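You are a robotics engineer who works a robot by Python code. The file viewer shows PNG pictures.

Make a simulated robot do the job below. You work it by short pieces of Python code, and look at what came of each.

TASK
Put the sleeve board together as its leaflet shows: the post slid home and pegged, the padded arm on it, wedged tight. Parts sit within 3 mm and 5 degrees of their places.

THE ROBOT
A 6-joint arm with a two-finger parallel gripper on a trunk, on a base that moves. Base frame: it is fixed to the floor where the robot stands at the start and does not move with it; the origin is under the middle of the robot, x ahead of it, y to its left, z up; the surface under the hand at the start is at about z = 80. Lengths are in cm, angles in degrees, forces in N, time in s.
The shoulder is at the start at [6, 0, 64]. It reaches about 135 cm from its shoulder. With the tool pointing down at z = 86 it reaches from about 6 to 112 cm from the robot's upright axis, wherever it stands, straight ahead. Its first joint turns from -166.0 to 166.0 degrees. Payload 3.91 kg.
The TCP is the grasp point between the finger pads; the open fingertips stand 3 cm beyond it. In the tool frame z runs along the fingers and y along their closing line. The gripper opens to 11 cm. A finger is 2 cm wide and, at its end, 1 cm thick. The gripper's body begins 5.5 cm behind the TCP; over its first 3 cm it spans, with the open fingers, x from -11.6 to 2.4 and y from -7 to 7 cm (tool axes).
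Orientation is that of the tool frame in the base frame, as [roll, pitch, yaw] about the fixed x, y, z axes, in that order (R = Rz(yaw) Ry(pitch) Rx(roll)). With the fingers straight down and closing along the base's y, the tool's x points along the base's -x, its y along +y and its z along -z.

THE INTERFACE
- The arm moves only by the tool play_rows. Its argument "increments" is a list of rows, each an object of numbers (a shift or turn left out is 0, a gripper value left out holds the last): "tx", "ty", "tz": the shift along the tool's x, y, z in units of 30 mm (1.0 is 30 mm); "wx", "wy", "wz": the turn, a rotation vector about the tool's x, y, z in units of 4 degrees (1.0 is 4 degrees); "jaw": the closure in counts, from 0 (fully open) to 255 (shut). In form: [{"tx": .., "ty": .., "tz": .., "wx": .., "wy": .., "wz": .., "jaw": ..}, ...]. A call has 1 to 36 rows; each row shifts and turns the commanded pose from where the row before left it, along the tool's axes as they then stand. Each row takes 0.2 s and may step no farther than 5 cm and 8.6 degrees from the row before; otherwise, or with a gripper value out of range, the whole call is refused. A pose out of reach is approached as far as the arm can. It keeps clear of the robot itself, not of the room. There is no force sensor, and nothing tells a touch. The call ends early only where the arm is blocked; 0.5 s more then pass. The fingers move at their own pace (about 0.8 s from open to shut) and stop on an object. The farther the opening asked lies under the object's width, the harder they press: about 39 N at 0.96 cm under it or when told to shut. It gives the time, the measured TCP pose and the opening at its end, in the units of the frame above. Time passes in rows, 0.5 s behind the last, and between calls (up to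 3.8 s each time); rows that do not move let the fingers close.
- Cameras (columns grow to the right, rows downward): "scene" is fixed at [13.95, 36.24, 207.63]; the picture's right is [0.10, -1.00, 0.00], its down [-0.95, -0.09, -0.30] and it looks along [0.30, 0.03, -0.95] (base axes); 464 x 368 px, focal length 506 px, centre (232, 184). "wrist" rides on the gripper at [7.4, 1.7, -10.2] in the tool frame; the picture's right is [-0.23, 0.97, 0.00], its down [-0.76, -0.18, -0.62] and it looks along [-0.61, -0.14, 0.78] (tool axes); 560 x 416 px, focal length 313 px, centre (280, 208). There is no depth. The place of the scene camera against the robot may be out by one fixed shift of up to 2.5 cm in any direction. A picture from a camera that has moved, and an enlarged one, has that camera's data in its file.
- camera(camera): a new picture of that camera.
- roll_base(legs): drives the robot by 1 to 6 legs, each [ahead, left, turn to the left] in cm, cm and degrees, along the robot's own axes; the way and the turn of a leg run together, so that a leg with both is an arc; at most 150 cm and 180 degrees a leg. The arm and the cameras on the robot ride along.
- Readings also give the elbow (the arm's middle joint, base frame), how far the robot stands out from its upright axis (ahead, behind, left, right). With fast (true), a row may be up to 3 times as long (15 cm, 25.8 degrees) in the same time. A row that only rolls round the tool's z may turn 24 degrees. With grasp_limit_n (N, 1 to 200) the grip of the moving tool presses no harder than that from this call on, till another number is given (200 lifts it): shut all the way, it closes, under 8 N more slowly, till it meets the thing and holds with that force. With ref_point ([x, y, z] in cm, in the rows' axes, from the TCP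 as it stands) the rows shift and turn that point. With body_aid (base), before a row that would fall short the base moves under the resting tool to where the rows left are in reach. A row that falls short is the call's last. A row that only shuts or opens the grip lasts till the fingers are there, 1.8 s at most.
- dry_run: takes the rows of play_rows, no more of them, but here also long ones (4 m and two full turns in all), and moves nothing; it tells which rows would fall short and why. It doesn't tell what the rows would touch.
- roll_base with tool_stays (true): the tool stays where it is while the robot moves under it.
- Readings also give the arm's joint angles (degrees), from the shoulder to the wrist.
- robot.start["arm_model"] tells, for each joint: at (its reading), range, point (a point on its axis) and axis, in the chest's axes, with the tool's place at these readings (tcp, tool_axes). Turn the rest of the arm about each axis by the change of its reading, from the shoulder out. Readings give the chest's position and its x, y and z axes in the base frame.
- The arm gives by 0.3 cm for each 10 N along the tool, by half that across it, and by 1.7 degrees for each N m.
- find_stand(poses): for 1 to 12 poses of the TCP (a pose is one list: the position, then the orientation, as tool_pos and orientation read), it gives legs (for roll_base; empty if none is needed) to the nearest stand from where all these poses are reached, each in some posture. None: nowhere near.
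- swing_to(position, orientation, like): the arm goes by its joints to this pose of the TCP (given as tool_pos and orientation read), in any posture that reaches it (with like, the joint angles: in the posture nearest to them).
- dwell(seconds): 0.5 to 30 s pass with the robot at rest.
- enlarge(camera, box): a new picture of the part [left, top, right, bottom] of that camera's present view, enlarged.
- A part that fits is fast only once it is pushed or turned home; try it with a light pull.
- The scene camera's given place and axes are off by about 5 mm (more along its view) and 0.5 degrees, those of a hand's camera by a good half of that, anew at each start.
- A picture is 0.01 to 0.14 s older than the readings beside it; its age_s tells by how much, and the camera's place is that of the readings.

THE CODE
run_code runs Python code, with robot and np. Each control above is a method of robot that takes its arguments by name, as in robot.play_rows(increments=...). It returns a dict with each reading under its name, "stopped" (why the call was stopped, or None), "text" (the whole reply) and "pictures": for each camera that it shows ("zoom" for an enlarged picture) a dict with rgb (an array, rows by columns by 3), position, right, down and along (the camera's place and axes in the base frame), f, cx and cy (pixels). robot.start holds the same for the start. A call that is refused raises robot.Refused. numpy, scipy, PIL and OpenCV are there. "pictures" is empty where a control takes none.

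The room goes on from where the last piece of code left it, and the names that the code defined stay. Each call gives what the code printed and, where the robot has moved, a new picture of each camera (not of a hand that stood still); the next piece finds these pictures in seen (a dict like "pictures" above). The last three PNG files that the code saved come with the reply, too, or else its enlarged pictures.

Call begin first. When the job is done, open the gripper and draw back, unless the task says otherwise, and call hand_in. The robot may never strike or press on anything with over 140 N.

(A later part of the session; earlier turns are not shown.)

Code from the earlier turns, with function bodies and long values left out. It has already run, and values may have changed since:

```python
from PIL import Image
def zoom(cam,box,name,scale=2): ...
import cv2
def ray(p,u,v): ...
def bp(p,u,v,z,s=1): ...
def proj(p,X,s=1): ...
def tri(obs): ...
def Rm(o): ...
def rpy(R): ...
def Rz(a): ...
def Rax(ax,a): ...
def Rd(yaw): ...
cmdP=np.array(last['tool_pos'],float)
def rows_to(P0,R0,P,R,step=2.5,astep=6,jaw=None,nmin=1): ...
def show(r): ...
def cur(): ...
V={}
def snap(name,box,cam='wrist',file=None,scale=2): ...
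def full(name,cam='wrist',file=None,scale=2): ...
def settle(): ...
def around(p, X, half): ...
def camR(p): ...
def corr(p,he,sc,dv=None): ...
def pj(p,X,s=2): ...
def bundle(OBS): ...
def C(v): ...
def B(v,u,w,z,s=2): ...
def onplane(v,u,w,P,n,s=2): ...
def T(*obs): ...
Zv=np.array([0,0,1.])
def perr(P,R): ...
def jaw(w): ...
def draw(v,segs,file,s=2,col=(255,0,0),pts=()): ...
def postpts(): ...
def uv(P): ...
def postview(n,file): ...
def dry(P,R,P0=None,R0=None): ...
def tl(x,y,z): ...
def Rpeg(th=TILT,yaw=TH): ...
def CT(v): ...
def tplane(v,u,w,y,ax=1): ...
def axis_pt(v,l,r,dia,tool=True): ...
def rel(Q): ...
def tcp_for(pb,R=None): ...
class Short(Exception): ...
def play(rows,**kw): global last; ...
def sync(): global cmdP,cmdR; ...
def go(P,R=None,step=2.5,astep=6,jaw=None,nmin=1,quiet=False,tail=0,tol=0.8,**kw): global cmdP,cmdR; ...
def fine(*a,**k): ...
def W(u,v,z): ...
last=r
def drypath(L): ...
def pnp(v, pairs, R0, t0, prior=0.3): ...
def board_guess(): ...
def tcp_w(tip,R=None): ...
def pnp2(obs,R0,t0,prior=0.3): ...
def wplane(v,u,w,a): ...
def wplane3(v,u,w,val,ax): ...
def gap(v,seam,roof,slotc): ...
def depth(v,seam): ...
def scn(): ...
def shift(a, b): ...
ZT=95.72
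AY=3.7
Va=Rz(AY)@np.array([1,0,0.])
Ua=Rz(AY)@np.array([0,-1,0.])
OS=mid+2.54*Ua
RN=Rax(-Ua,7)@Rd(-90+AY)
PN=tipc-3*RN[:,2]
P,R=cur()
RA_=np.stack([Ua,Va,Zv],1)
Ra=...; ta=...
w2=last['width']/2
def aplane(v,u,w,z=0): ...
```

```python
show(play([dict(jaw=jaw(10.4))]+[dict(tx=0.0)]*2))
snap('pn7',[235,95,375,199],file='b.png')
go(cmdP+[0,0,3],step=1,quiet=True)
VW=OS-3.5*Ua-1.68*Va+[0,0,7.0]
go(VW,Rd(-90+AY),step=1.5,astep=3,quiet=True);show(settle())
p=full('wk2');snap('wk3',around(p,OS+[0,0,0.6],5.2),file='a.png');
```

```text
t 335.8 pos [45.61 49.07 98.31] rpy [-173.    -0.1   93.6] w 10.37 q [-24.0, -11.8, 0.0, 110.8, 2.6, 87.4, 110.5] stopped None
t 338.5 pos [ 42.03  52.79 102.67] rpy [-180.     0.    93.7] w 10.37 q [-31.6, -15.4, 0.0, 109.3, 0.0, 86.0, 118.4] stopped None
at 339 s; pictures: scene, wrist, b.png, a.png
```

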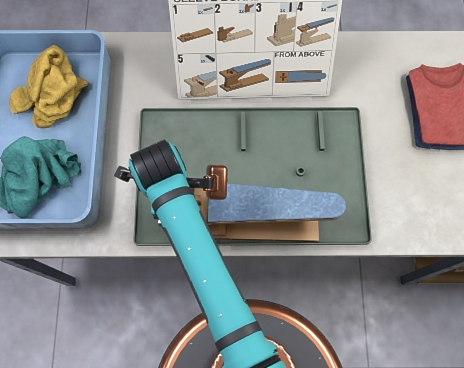

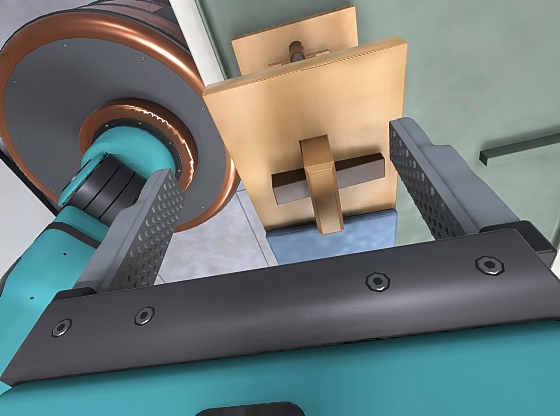

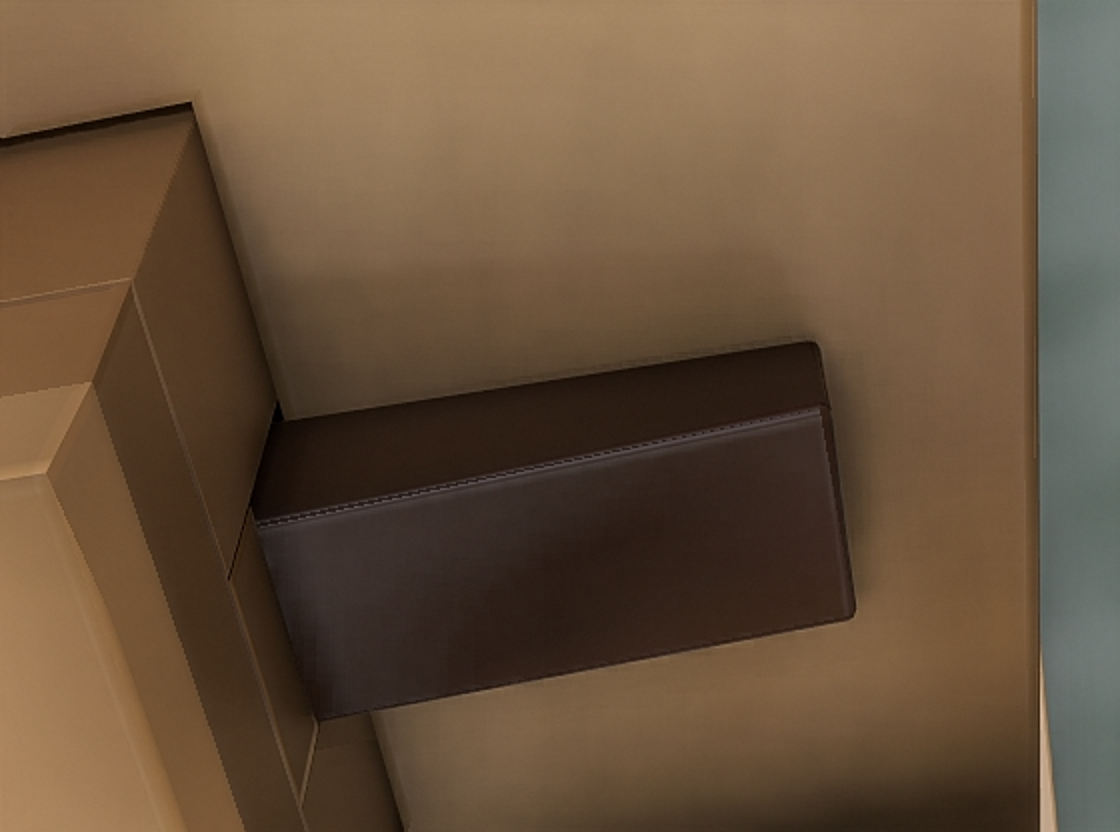

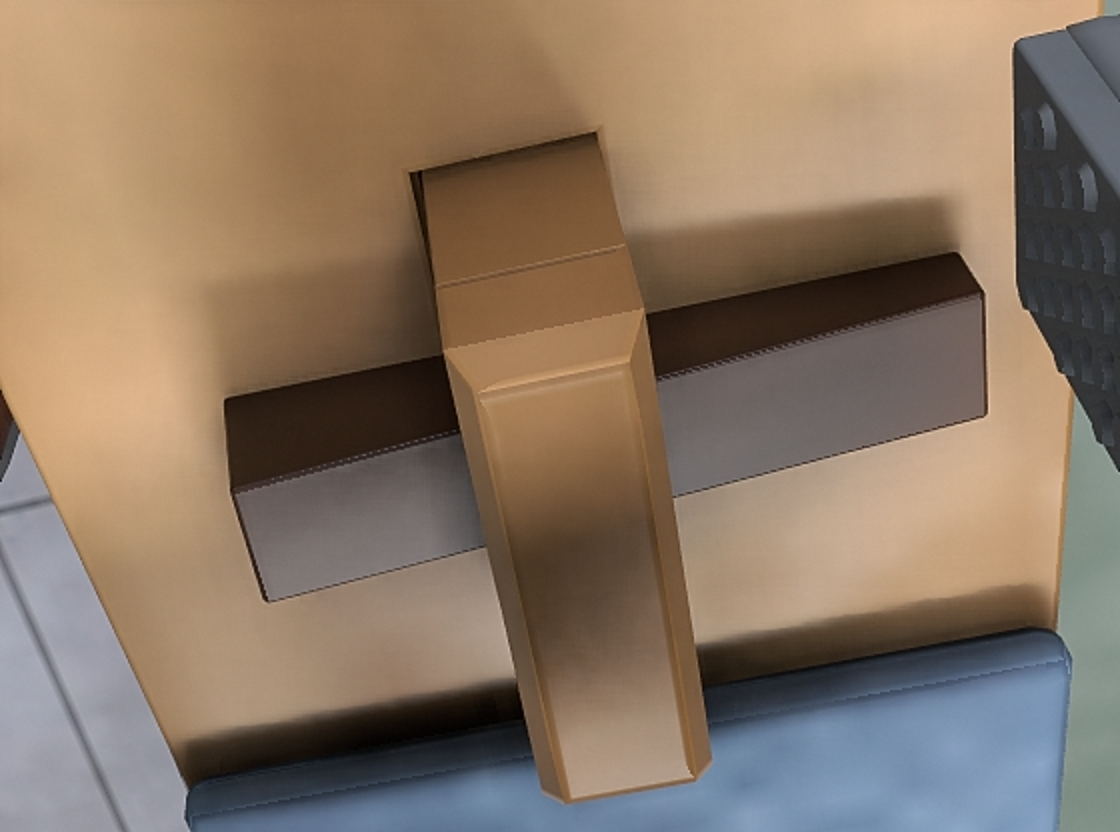

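```python
def woff(v,s1,s2,t1,t2,e1,e2):
    f=lambda q:B(v,q[0],q[1],ZT)
    s1,s2,t1,t2,e1,e2=map(f,(s1,s2,t1,t2,e1,e2));dv=(e2-e1)/np.linalg.norm(e2-e1)
    c=(e1+e2)/2
    print(v,'len %.2f dir %.1f  off slot %.3f off tenon %.3f  slot w %.2f tenon w %.2f'%(np.linalg.norm(e2-e1),np.degrees(np.arctan2(dv[1],dv[0])),(c-(s1+s2)/2)@dv,(c-(t1+t2)/2)@dv,np.linalg.norm(s2-s1),np.linalg.norm(t2-t1)),(s1+s2)/2)
woff('wk1',(413,195),(575,161),(422,194),(574,162),(238,396),(865,273))
woff('wk3',(409,172),(597,131),(421,171),(596,132),(224,399),(959,251))
```

```text
wk1 len 6.95 dir 3.7  off slot 0.191 off tenon 0.150  slot w 1.71 tenon w 1.60 [43.84 51.78 95.72]
wk3 len 6.97 dir 3.7  off slot 0.441 off tenon 0.393  slot w 1.69 tenon w 1.58 [43.8  51.84 95.72]
at 339 s; pictures: none, as the robot has not moved
```

```python
OS=np.array([43.82,51.81,ZT])+2.54*Ua
RN2=Rax(-Ua,-5.5)@Rd(-90+AY)
tipc=OS+0.3*Ua+((3.98-5.09)/2)*Va+[0,0,-0.22]
PN2=tipc-3*RN2[:,2]
for y in (-5.2,-4.5,4.5,5.2): print((PN2+RN2@np.array([0,y,3])-OS)@np.stack([Ua,Va,Zv],1))
go(PN2+[0,0,3.5],RN2,step=1.5,astep=3,quiet=True);fine(n=2,tp=0.12,ta=0.4)
go(PN2+[0,0,1.2],step=0.6,quiet=True)
go(PN2+[0,0,0.3],step=0.3,tail=2)
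show(play([dict(jaw=jaw(9.9))]+[dict(tx=0.0)]*2))
p=full('rv0',file='b.png');snap('rv1',[170,85,420,271],file='a.png');
```

```text
[ 0.3  -5.73 -0.72]
[ 0.3  -5.03 -0.65]
[0.3  3.92 0.21]
[0.3  4.62 0.28]
t 341.5 pos [ 43.12  48.89 101.98] rpy [174.3   0.2  93.8] w 10.37 q [-27.5, -18.1, 0.0, 112.2, -2.5, 80.8, 114.5] stopped None
  fine err [-0.04 -0.03 -0.01] [-0.19 -0.21  0.1 ]
t 344.2 pos [43.12 48.89 98.7 ] rpy [174.7  -0.3  93.7] w 10.37 q [-27.3, -18.0, 0.0, 115.5, -2.0, 77.3, 114.4] stopped None
  err [-0.04 -0.03 -0.09] [0.29 0.22 0.  ]
t 345.2 pos [43.12 48.9  98.7 ] rpy [174.7  -0.3  93.7] w 10.01 q [-27.3, -18.0, 0.0, 115.5, -2.0, 77.4, 114.4] stopped None
at 345 s; pictures: scene, wrist, b.png, a.png
```

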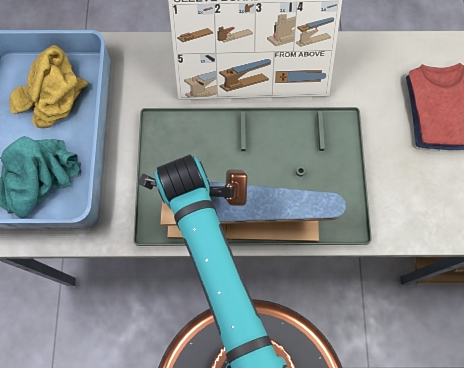

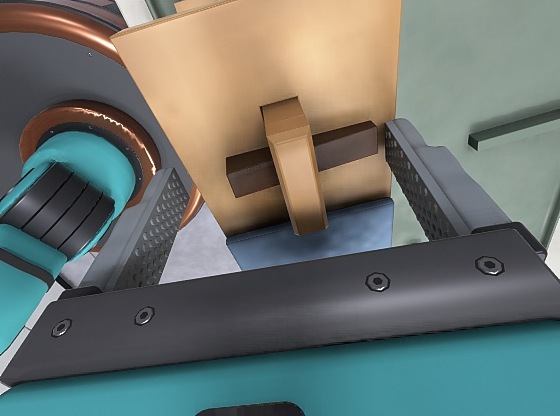

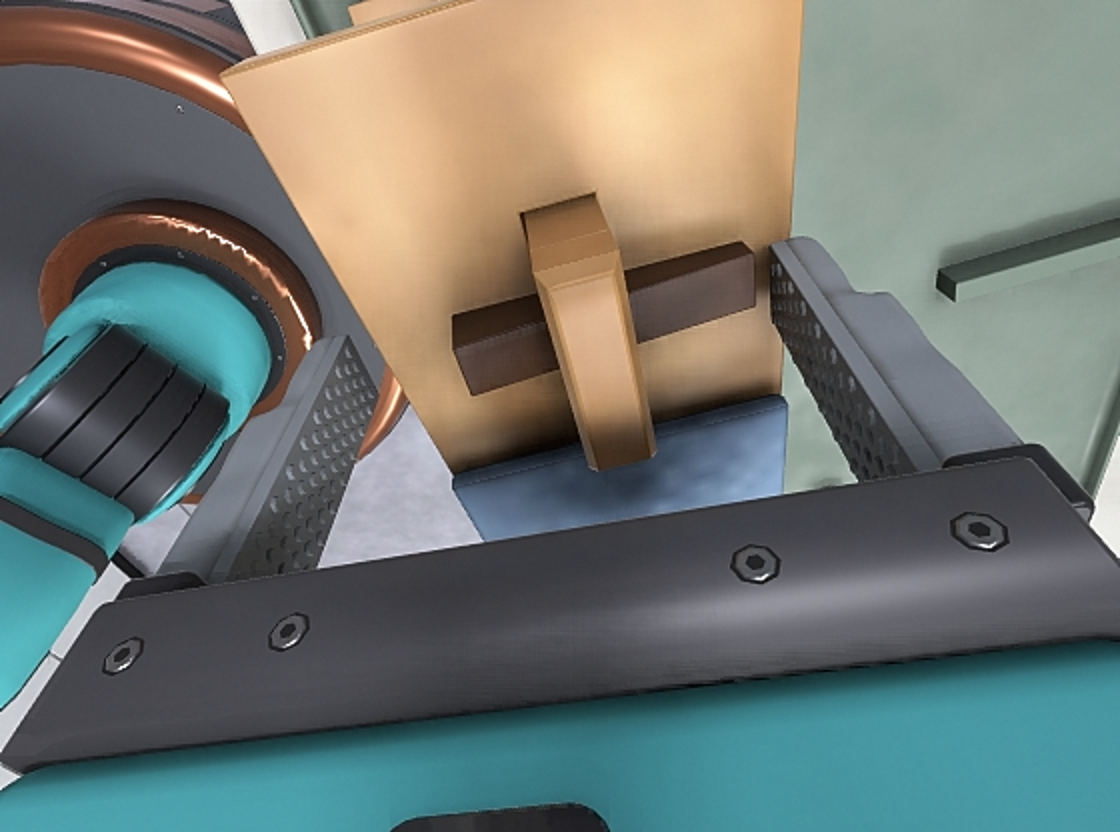

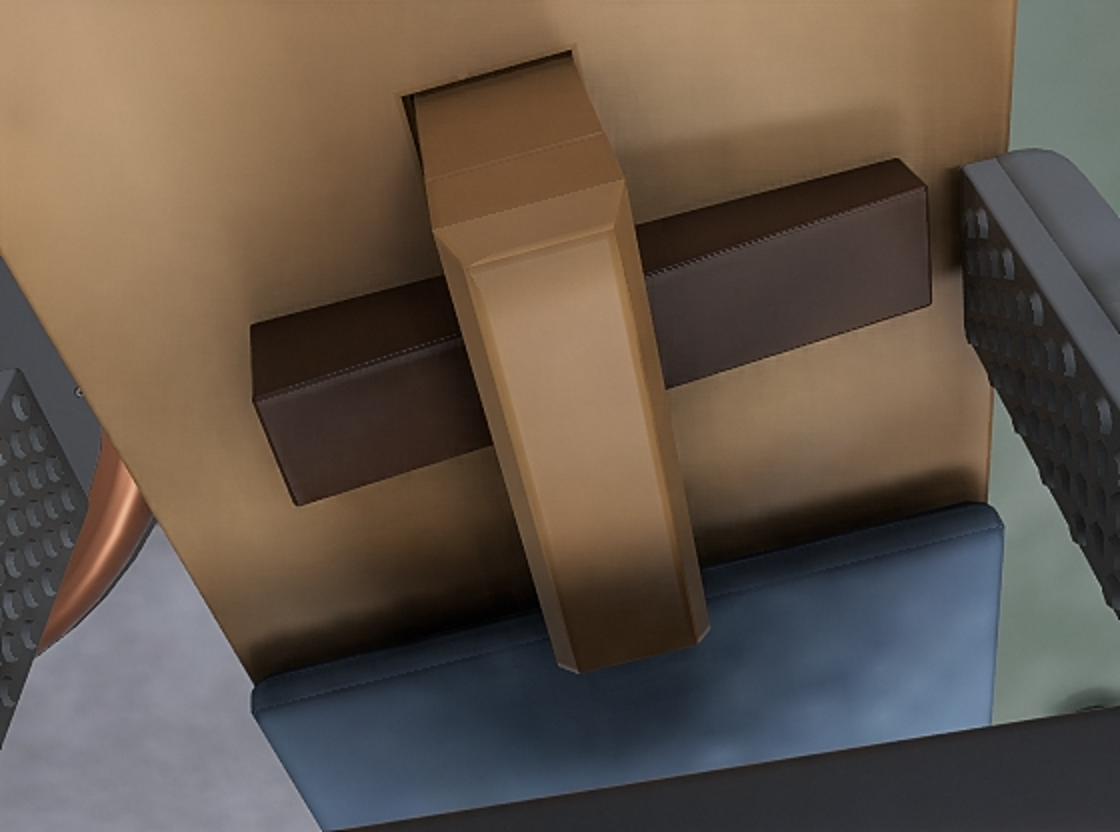

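```python
P,R=cur()
Ra,ta=pnp2([('rv1',(-2.545,-0.85,0),(401,97)),('rv1',(-2.545,0.85,0),(572,50)),('rv0',(-6.3,-5.45,0),(220,76)),('rv1',(-0.6,-3.04,0),(251,326)),('rv1',(-0.6,3.93,0),(896,158)),('rv1',(-0.6,-3.04,1.6),(254,402)),('rv1',(0.77,-3.04,1.6),(297,506)),('rv1',(-0.6,3.93,0.79),(928,186)),('rv1',(0.77,3.93,0.79),(932,304))],R.T@RA_,R.T@(OS-P),prior=0.4)
w2=last['width']/2
for x in (1,-1):
    print('near tip',Ra.T@(np.array([x,-w2,3])-ta),'far tip',Ra.T@(np.array([x,w2,3])-ta))
print('thin top edge in tool',Ra@np.array([0,3.93,0.79])+ta)
print('near edge',aplane('rv1',104,425),aplane('rv1',157,515))
```

```text
res [ 2. -1.  1. -1.  5.  7.  2. -1.  3. -3. -7.  1. -6.  6. -2. -1. -1.  2.] d [ 0.08 -0.    0.08  0.34  0.11  0.01]
near tip [-0.62 -5.6  -0.42] far tip [-0.62  4.37  0.57]
near tip [ 1.38 -5.6  -0.42] far tip [1.38 4.37 0.56]
thin top edge in tool [0.39 4.59 2.73]
near edge [ 0.11 -5.    0.  ] [ 1.42 -4.9   0.  ]
at 345 s; pictures: none, as the robot has not moved
```

```python
go(cmdP-[0,0,0.3],step=0.15,tail=2)
BOX=[210,95,330,184]
def grab(): return robot.enlarge(camera='wrist',box=BOX)['pictures']['zoom']
def g8(p): return cv2.GaussianBlur(p['rgb'].astype(np.float32).mean(2),(0,0),1.0)
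def grad(p):
    g=g8(p);return np.hypot(cv2.Sobel(g,cv2.CV_32F,1,0),cv2.Sobel(g,cv2.CV_32F,0,1))
def match(p0,p1,c,h=22,s=45):
    a=grad(p0);b=grad(p1);x,y=map(int,c)
    t=a[y-h:y+h,x-h:x+h];x0=max(0,x-h-s);y0=max(0,y-h-s)
    r=cv2.matchTemplate(b[y0:y+h+s,x0:x+h+s],t,cv2.TM_CCOEFF_NORMED);_,m,_,(i,j)=cv2.minMaxLoc(r)
    def sub(v): return 0.5*(v[0]-v[2])/(v[0]-2*v[1]+v[2]) if len(v)==3 else 0
    return np.array([x0+i+h+sub(r[j,i-1:i+2])-x,y0+j+h+sub(r[j-1:j+2,i])-y]),m
show(play([dict(jaw=jaw(9.3))]+[dict(tx=0.0)]*8,grasp_limit_n=7))
ref=grab();V['ref']=dict(ref,cam='wrist')
Image.fromarray(ref['rgb']).resize((1120,832),Image.BICUBIC).save('a.png')
```

```text
t 346.2 pos [43.11 48.84 98.46] rpy [174.7  -0.3  93.7] w 10.01 q [-27.2, -18.1, 0.0, 115.9, -2.0, 77.1, 114.4] stopped None
  err [-0.05 -0.08 -0.03] [0.29 0.22 0.  ]
t 348.4 pos [42.99 48.84 98.41] rpy [174.8  -0.2  93.7] w 9.29 q [-27.3, -18.0, 0.0, 115.8, -2.0, 77.3, 114.4] stopped None
at 348 s; pictures: scene, wrist, a.png
```

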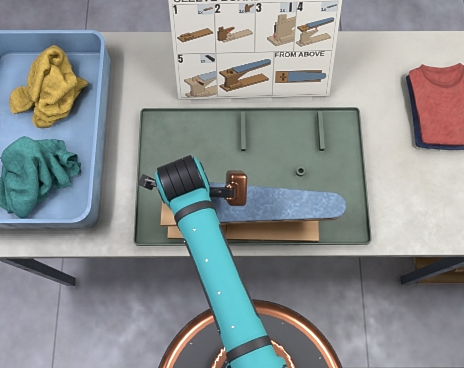

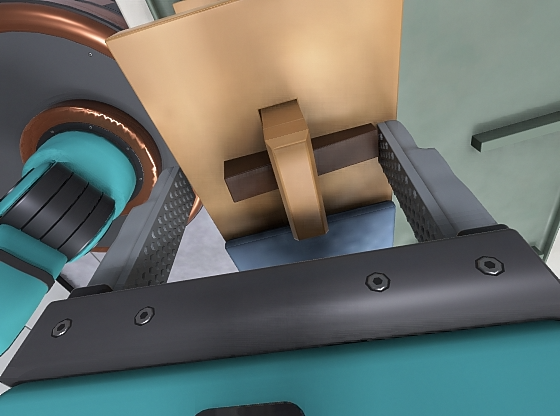

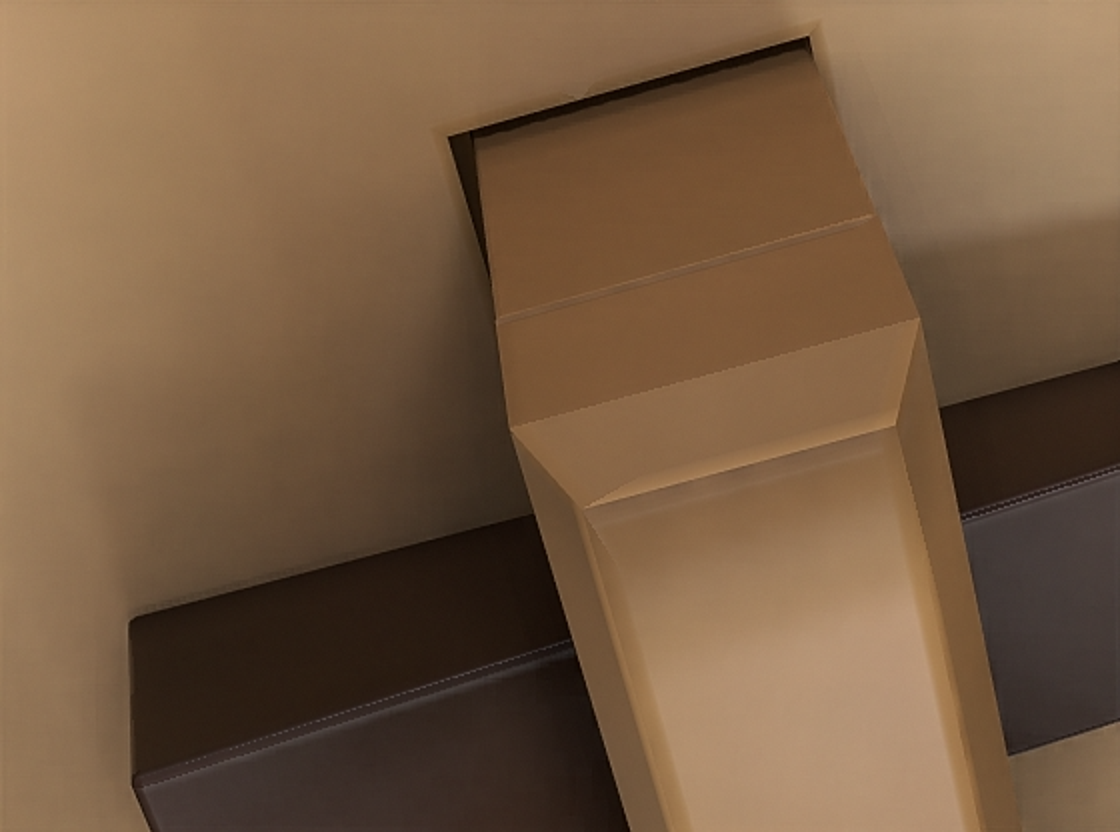

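```python
def travel():
    p=grab()
    w,m1=match(ref,p,(66,310));s,m2=match(ref,p,(224,68),h=16);t,m3=match(ref,p,(448,213),h=20)
    ax=np.array([0.967,-0.254])
    return (w@ax/100.-s@ax/110.),s@ax/110.,t@ax/135.,round(m1,2),round(m2,2),round(m3,2)
j0=jaw(9.3)
for k in (4,6,7,8,9,10,11,12):
    r=play([dict(jaw=j0+k)]+[dict(tx=0.0)]*8)
    tr=travel();print(k,round(11*(1-(j0+k)/255),2),r['width'],np.round(tr,3))
    if tr[0]<-0.15: break
Image.fromarray(grab()['rgb']).resize((1120,832),Image.BICUBIC).save('a.png')
```

```text
4 9.15 9.17 [-0.01 -0.05 -0.06  0.96  0.96  0.98]
6 9.06 9.13 [-0.02 -0.04 -0.04  0.99  0.97  0.97]
7 9.02 9.12 [-0.05 -0.03 -0.03  0.97  0.99  0.96]
8 8.97 9.11 [-0.07 -0.02 -0.02  0.97  0.99  0.98]
9 8.93 9.1 [-0.08 -0.01 -0.01  0.96  0.97  0.95]
10 8.89 8.84 [-0.37  0.12  0.01  0.97  0.88  0.95]
at 362 s; pictures: scene, wrist, a.png
```

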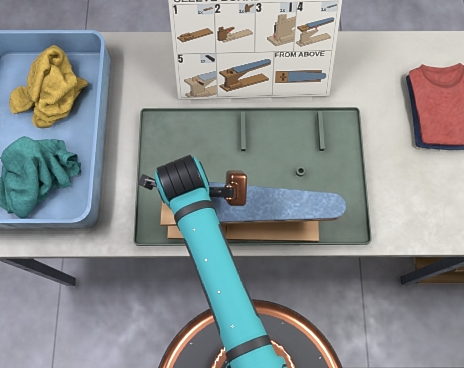

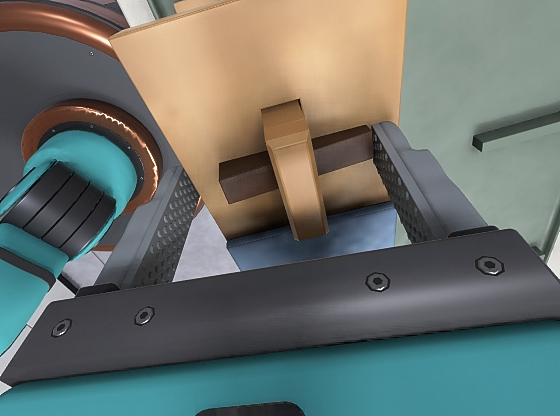

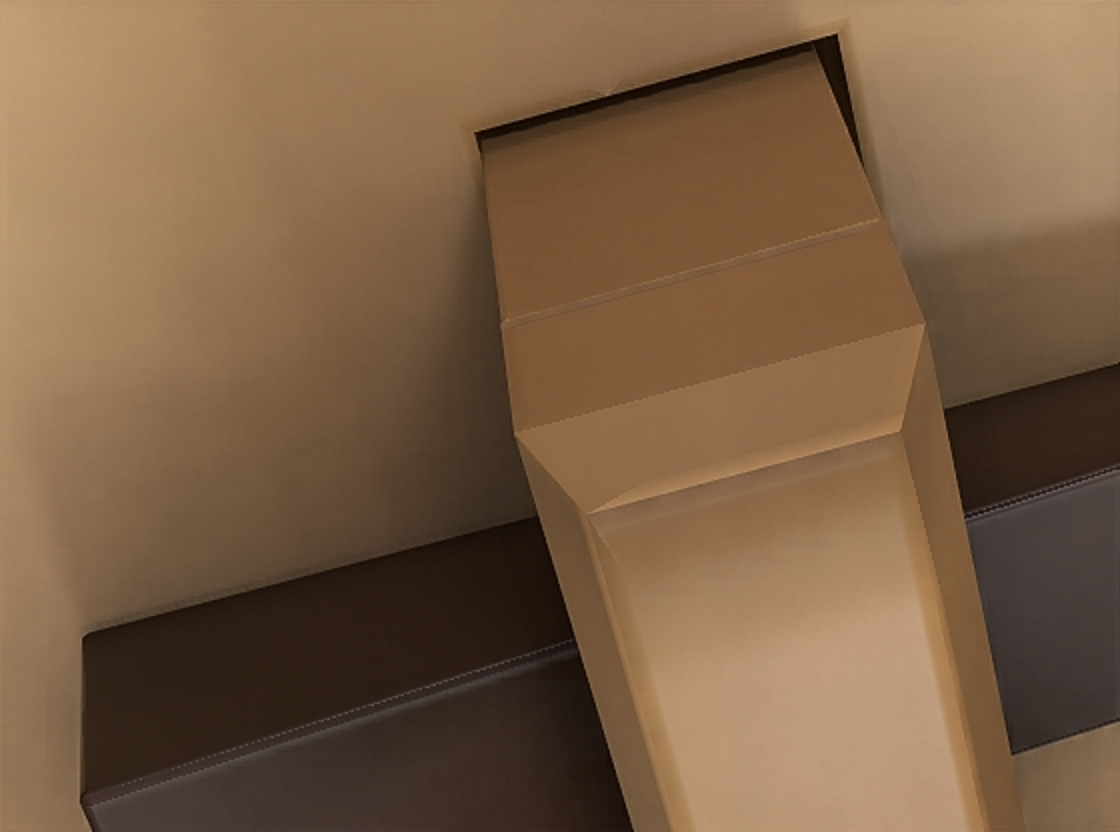

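```python
show(play([dict(jaw=jaw(10.4))]+[dict(tx=0.0)]*8))
go(cmdP+[0,0,3],step=1,quiet=True)
go(VW,Rd(-90+AY),step=1.5,astep=3,quiet=True);show(settle())
p=full('wk4');snap('wk5',around(p,OS+[0,0,0.6],5.2),file='a.png')
PN=OS+0.4*Ua+0.92*Va+[0,0,-0.18]-3*RN[:,2]
go(PN+[0,0,3.5],RN,step=1.5,astep=3,quiet=True);fine(n=2,tp=0.12,ta=0.4)
go(PN+[0,0,1.2],step=0.6,quiet=True)
go(PN+[0,0,0.1],step=0.3,tail=2)
show(play([dict(jaw=jaw(9.3))]+[dict(tx=0.0)]*10))
p=full('fw0');snap('fw1',[160,85,410,271],file='b.png')
BOX=[235,95,375,199];ref=grab();Image.fromarray(ref['rgb']).resize((1120,832),Image.BICUBIC).save('c.png')
```

```text
t 363.8 pos [43.12 48.79 98.44] rpy [174.6  -0.2  93.7] w 10.45 q [-27.3, -18.1, 0.0, 115.9, -2.2, 77.1, 114.4] stopped None
t 366.6 pos [ 42.23  52.61 102.78] rpy [-179.7   -0.2   93.7] w 10.45 q [-31.1, -15.3, 0.0, 109.1, 0.4, 86.3, 117.9] stopped None
t 369.2 pos [ 45.25  48.91 101.99] rpy [-172.7    0.3   93.6] w 10.45 q [-24.1, -12.1, 0.0, 107.4, 2.3, 91.5, 110.9] stopped None
  fine err [-0.04 -0.05 -0.03] [-0.32  0.28 -0.1 ]
t 371.7 pos [45.34 49.03 98.62] rpy [-172.7    0.3   93.6] w 10.45 q [-24.2, -11.8, 0.0, 110.6, 2.3, 87.9, 110.9] stopped None
  err [0.05 0.07 0.  ] [-0.32  0.28 -0.1 ]
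t 375.2 pos [45.33 49.01 98.59] rpy [-172.7    0.4   93.6] w 9.49 q [-24.2, -11.8, 0.0, 110.7, 2.2, 87.9, 110.9] stopped None
at 375 s; pictures: scene, wrist, a.png, b.png, c.png
```

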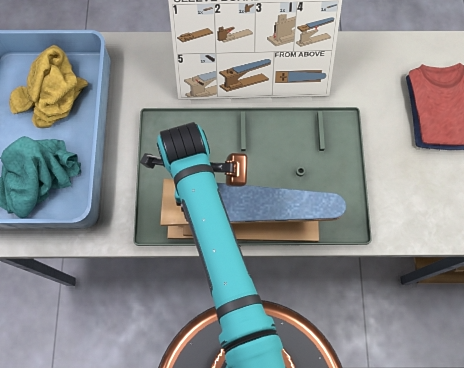

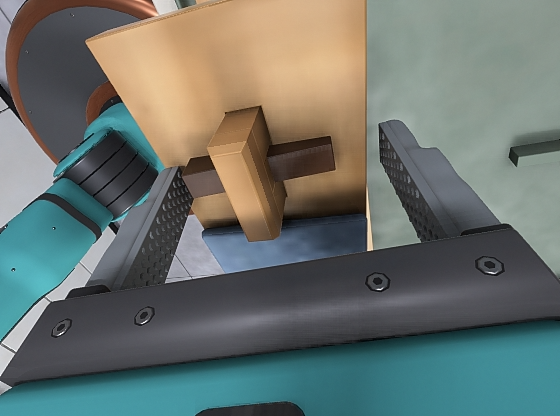

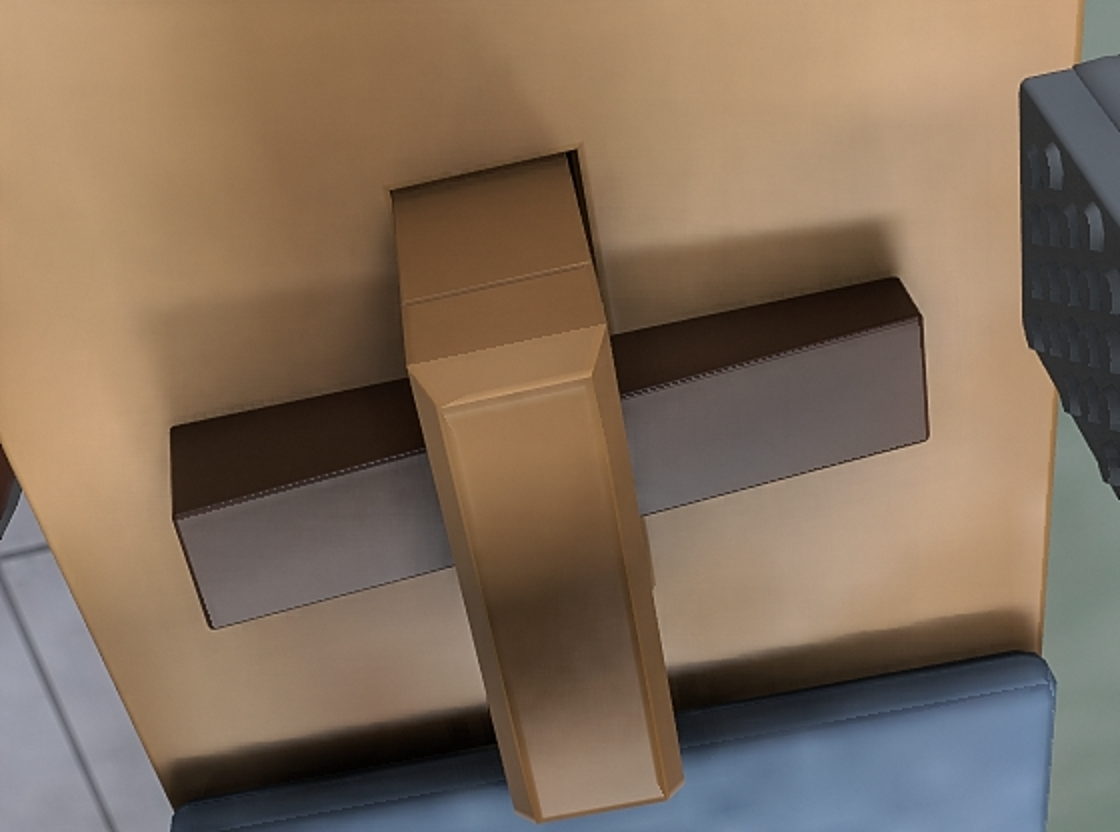

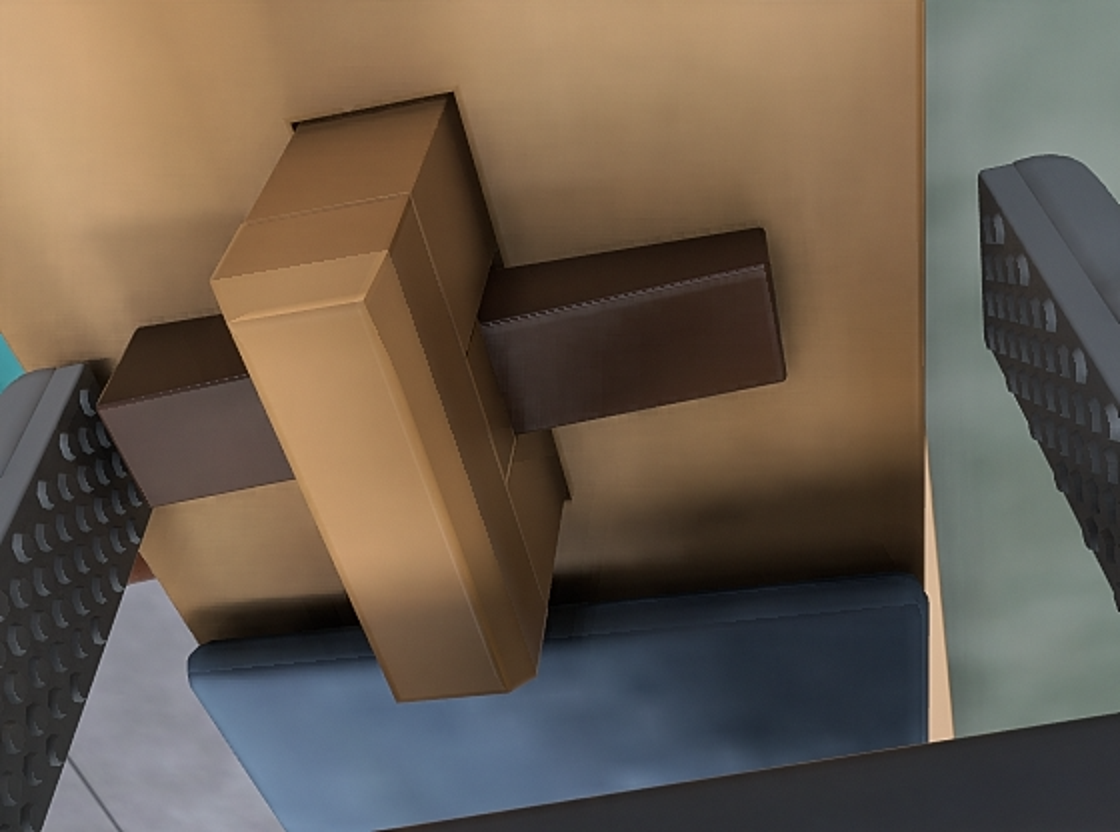

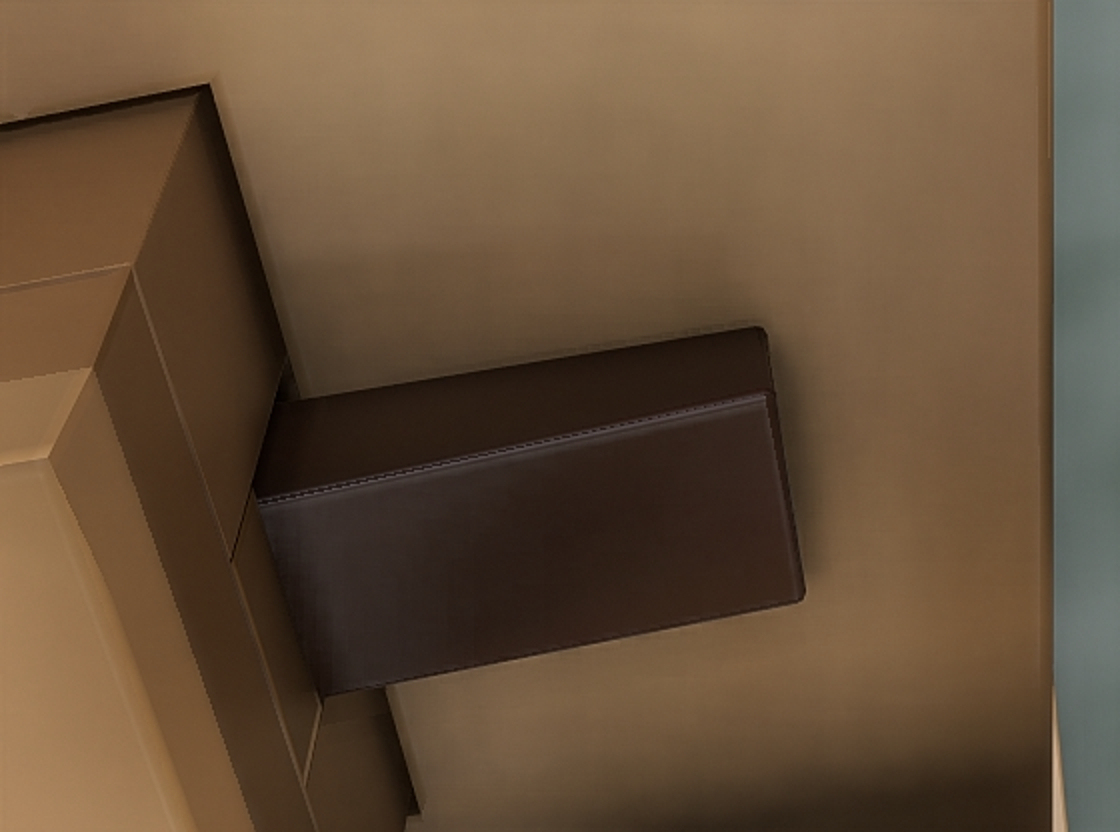

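```python
woff('wk5',(389,190),(578,149),(392,190),(566,152),(170,428),(898,277))
P,R=cur();OFF0=0.125
Ra,ta=pnp2([('fw1',(-2.545,-0.85,0),(290,124)),('fw1',(-2.545,0.85,0),(455,92)),('fw1',(2.545,0.85,0),(571,498)),('fw1',(-0.6,-3.41,0),(135,329)),('fw1',(-0.6,3.56,0),(764,227)),('fw1',(-0.6,-3.41,1.6),(98,407)),('fw1',(0.77,-3.41,1.6),(150,508))],R.T@RA_,R.T@(OS-P),prior=0.4)
w2=last['width']/2
print('near tip',Ra.T@(np.array([1,-w2,3])-ta),'far tip',Ra.T@(np.array([1,w2,3])-ta),'wedge top edge',Ra@np.array([0,-3.41,1.6])+ta,w2)
def travel():
    p=grab()
    w,m1=match(ref,p,(383,165));s,m2=match(ref,p,(104,44),h=14);t,m3=match(ref,p,(116,279),h=16);e,m4=match(ref,p,(402,298),h=16)
    ax=np.array([0.987,-0.16])
    return dict(wedge=w@ax/89.,slot=s@ax/95.,tenon=t@ax/97.,m=min(m1,m2,m3))
print(travel())
```

```text
wk5 len 7.01 dir 4.1  off slot 0.047 off tenon 0.088  slot w 1.72 tenon w 1.58 [43.58 51.71 95.72]
res [ 4.  0.  0.  1.  0.  0.  9. -2. -1. -1. -4.  1. -2.  1.] d [-0.   -0.04  0.23  0.14  0.11 -0.37]
near tip [-0.67 -3.69  0.7 ] far tip [-0.58  5.72 -0.48] wedge top edge [ 0.32 -4.57  2.08] 4.745
{'wedge': np.float64(-0.00017792468124561093), 'slot': np.float64(-1.2227911698190792e-06), 'tenon': np.float64(-0.00021789967645074903), 'm': 0.9947660565376282}
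at 375 s; pictures: 644_zoom.png
```

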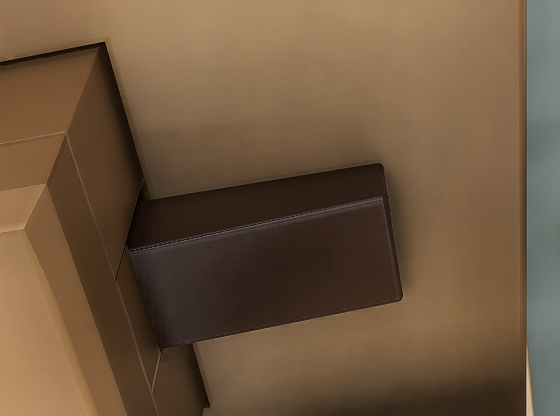

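```python
go(cmdP-[0,0,0.25],step=0.13,tail=2)
ref=grab()
j0=jaw(9.3)
for k in range(0,22,2):
    r=play([dict(jaw=j0+k)]+[dict(tx=0.0)]*7)
    t=travel();print(k,round(11*(1-(j0+k)/255),2),r['width'],'wedge-tenon %.3f'%(0.10+t['wedge']-t['tenon']),{a:round(float(b),3) for a,b in t.items()})
    if t['tenon']>0.07 or 0.10+t['wedge']-t['tenon']>0.27: break
Image.fromarray(grab()['rgb']).resize((1120,832),Image.BICUBIC).save('a.png')
```

```text
t 376.8 pos [45.36 49.3  98.42] rpy [-172.7    0.5   93.6] w 9.47 q [-24.4, -11.7, 0.0, 110.8, 2.2, 87.7, 111.0] stopped None
  err [0.07 0.34 0.05] [-0.52  0.27 -0.1 ]
0 9.32 9.46 wedge-tenon 0.112 {'wedge': -0.012, 'slot': -0.083, 'tenon': -0.024, 'm': 0.924}
2 9.23 9.17 wedge-tenon 0.107 {'wedge': 0.019, 'slot': -0.041, 'tenon': 0.012, 'm': 0.922}
4 9.15 9.17 wedge-tenon 0.107 {'wedge': 0.019, 'slot': 0.013, 'tenon': 0.012, 'm': 0.923}
6 9.06 9.49 wedge-tenon 0.111 {'wedge': 0.038, 'slot': -0.032, 'tenon': 0.026, 'm': 0.91}
8 8.97 9.16 wedge-tenon 0.114 {'wedge': 0.045, 'slot': -0.025, 'tenon': 0.031, 'm': 0.883}
10 8.89 8.85 wedge-tenon 0.215 {'wedge': 0.162, 'slot': -0.004, 'tenon': 0.047, 'm': 0.875}
12 8.8 8.85 wedge-tenon 0.215 {'wedge': 0.161, 'slot': -0.006, 'tenon': 0.046, 'm': 0.882}
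14 8.71 8.81 wedge-tenon 0.254 {'wedge': 0.148, 'slot': 0.001, 'tenon': -0.006, 'm': 0.859}
16 8.63 8.67 wedge-tenon 0.267 {'wedge': 0.173, 'slot': -0.048, 'tenon': 0.006, 'm': 0.826}
18 8.54 8.52 wedge-tenon 0.272 {'wedge': 0.222, 'slot': -0.003, 'tenon': 0.051, 'm': 0.844}
at 397 s; pictures: scene, wrist, a.png
```

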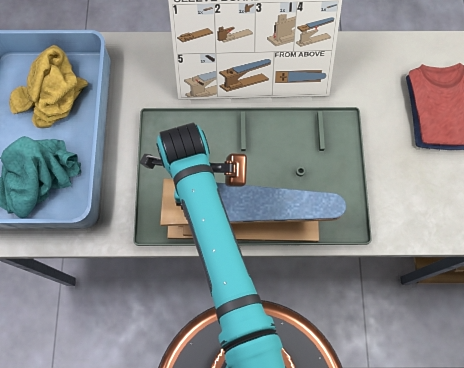

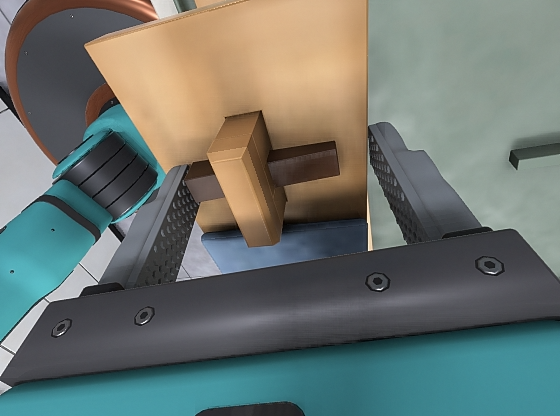

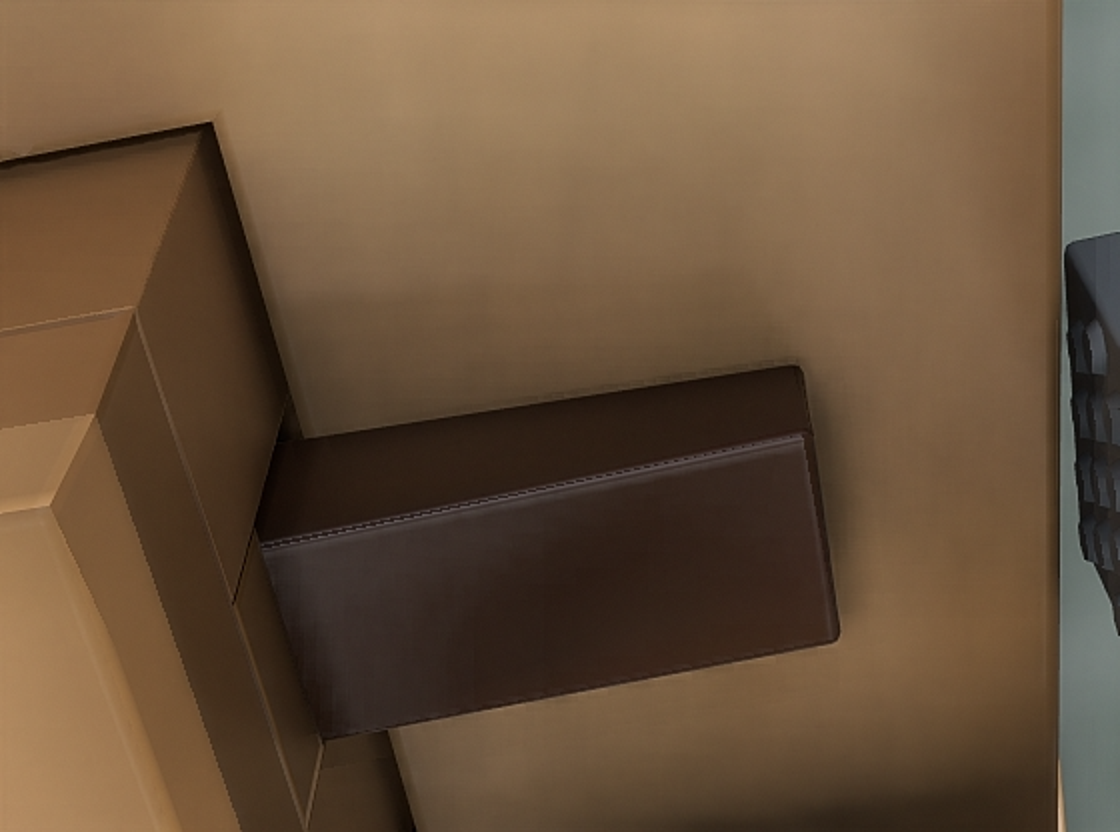

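```python
show(play([dict(jaw=jaw(10.4))]+[dict(tx=0.0)]*8))
go(cmdP+[0,0,3],step=1,quiet=True)
VW2=OS-0.2*Va-1.0*Ua-1.68*Va+[0,0,7.0]
go(VW2,Rd(-90+AY),step=1.5,astep=3,quiet=True);show(settle())
p=full('wk6');snap('wk7',around(p,OS+[0,0,0.3]-1.0*Ua,4.6),file='a.png');
```

```text
t 399.1 pos [45.41 49.2  98.41] rpy [-172.8    0.3   93.6] w 10.45 q [-24.3, -11.8, 0.0, 110.9, 2.3, 87.7, 110.8] stopped None
t 401.7 pos [ 42.15  50.28 102.84] rpy [179.9   0.4  93.6] w 10.45 q [-28.9, -16.5, 0.0, 110.0, -0.3, 86.5, 115.8] stopped None
at 402 s; pictures: scene, wrist, a.png
```

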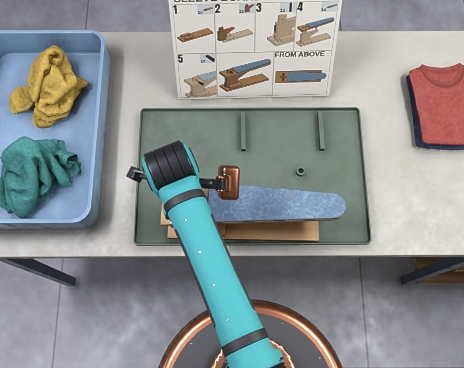

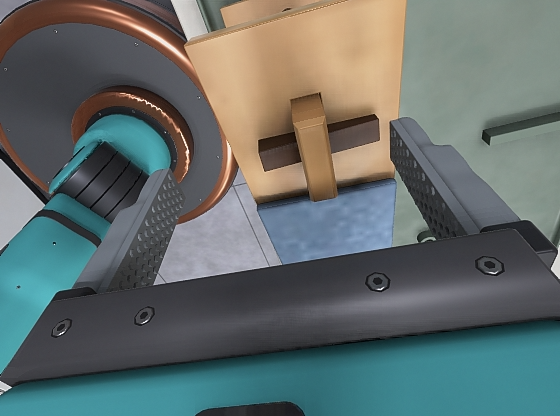

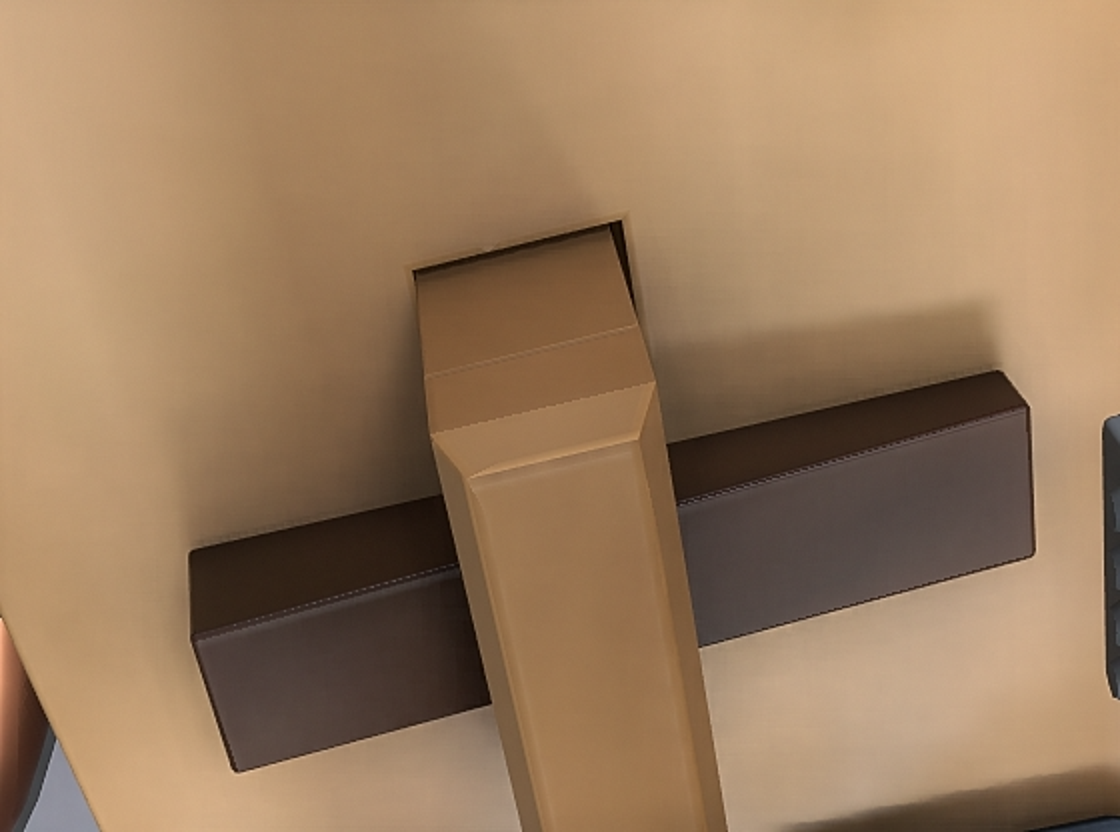

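```python
woff('wk7',(412,270),(622,220),(416,271),(609,225),(188,551),(1002,369))
f=lambda q,z=ZT:B('wk7',q[0],q[1],z)
# tenon axis from its two shoulder edges (z = top - 0.4)
zs=ZT+2.9
a1,a2=f((431,435),zs),f((522,831),zs);b1,b2=f((656,382),zs),f((726,831),zs)
for d in (a2-a1,b2-b1): print(np.degrees(np.arctan2(d[0],-d[1])))
print('tenon w',np.linalg.norm(b1-a1))
p=full('wk8',file='b.png')
snap('wk9',[225,80,325,154],file='a.png');
```

```text
wk7 len 7.00 dir 3.9  off slot 0.226 off tenon 0.265  slot w 1.70 tenon w 1.57 [43.79 51.77 95.72]
4.1690903852354575
4.032693048185827
tenon w 1.5937829522607219
at 402 s; pictures: b.png, a.png
```

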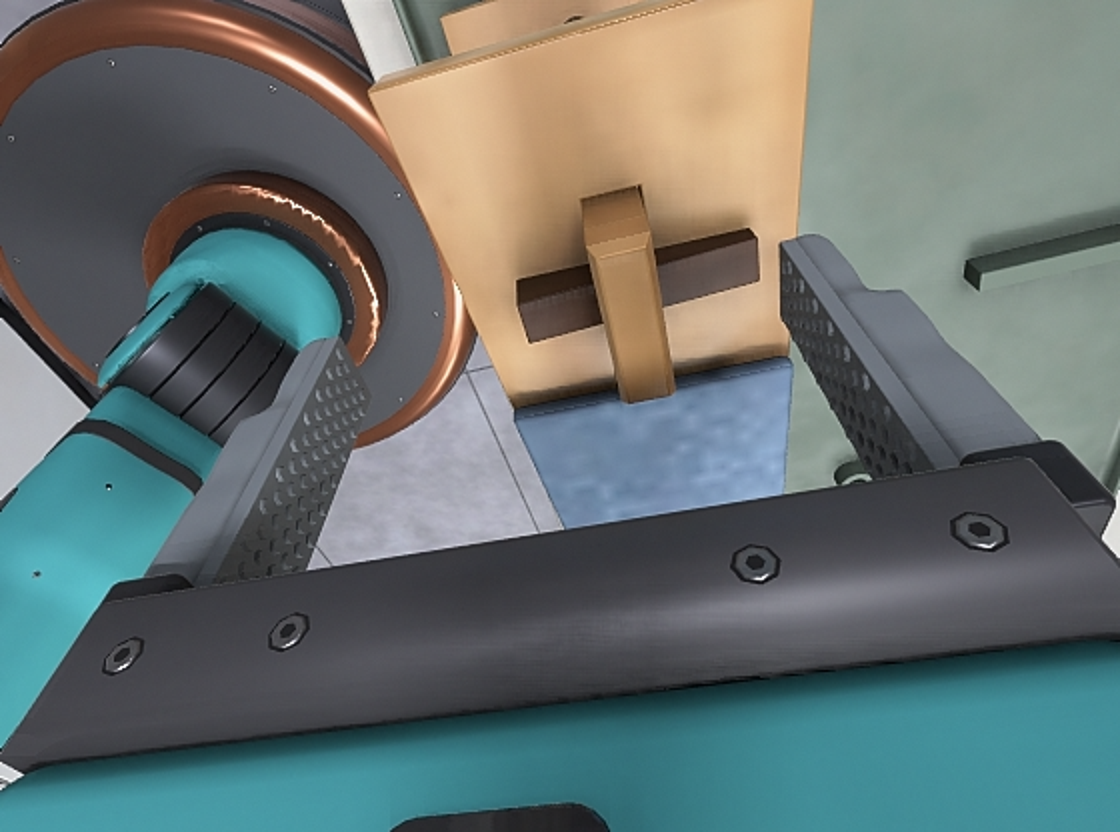

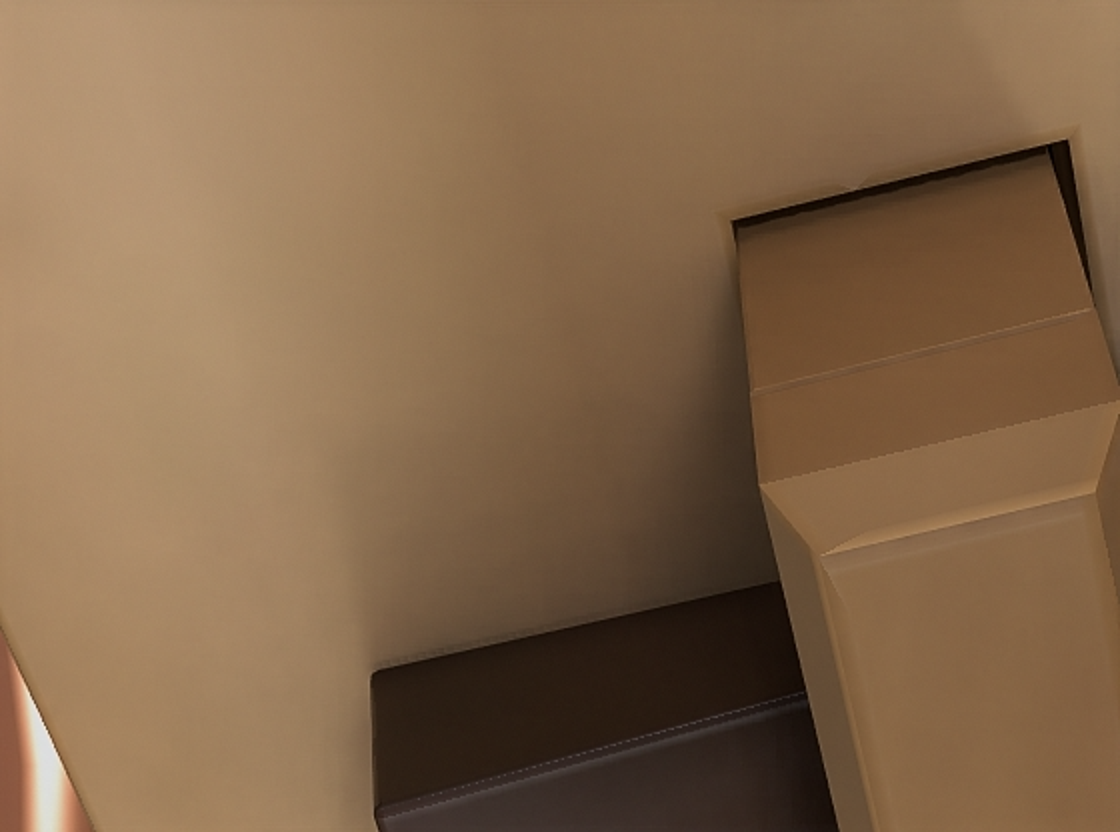

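```python
go(W(-19.5,-1.0,103),quiet=True)
go(W(-20,-1.0,99.5),step=1.5,quiet=True);show(settle())
p=full('fin0',file='b.png');snap('fin1',around(p,W(-9.5,0.7,83),8.5),file='a.png');
```

```text
t 405.0 pos [41.06 63.53 99.43] rpy [179.8   0.3  93.5] w 10.45 q [-42.9, -9.6, 0.0, 107.7, -0.3, 81.9, 129.9] stopped None
at 405 s; pictures: scene, wrist, b.png, a.png
```

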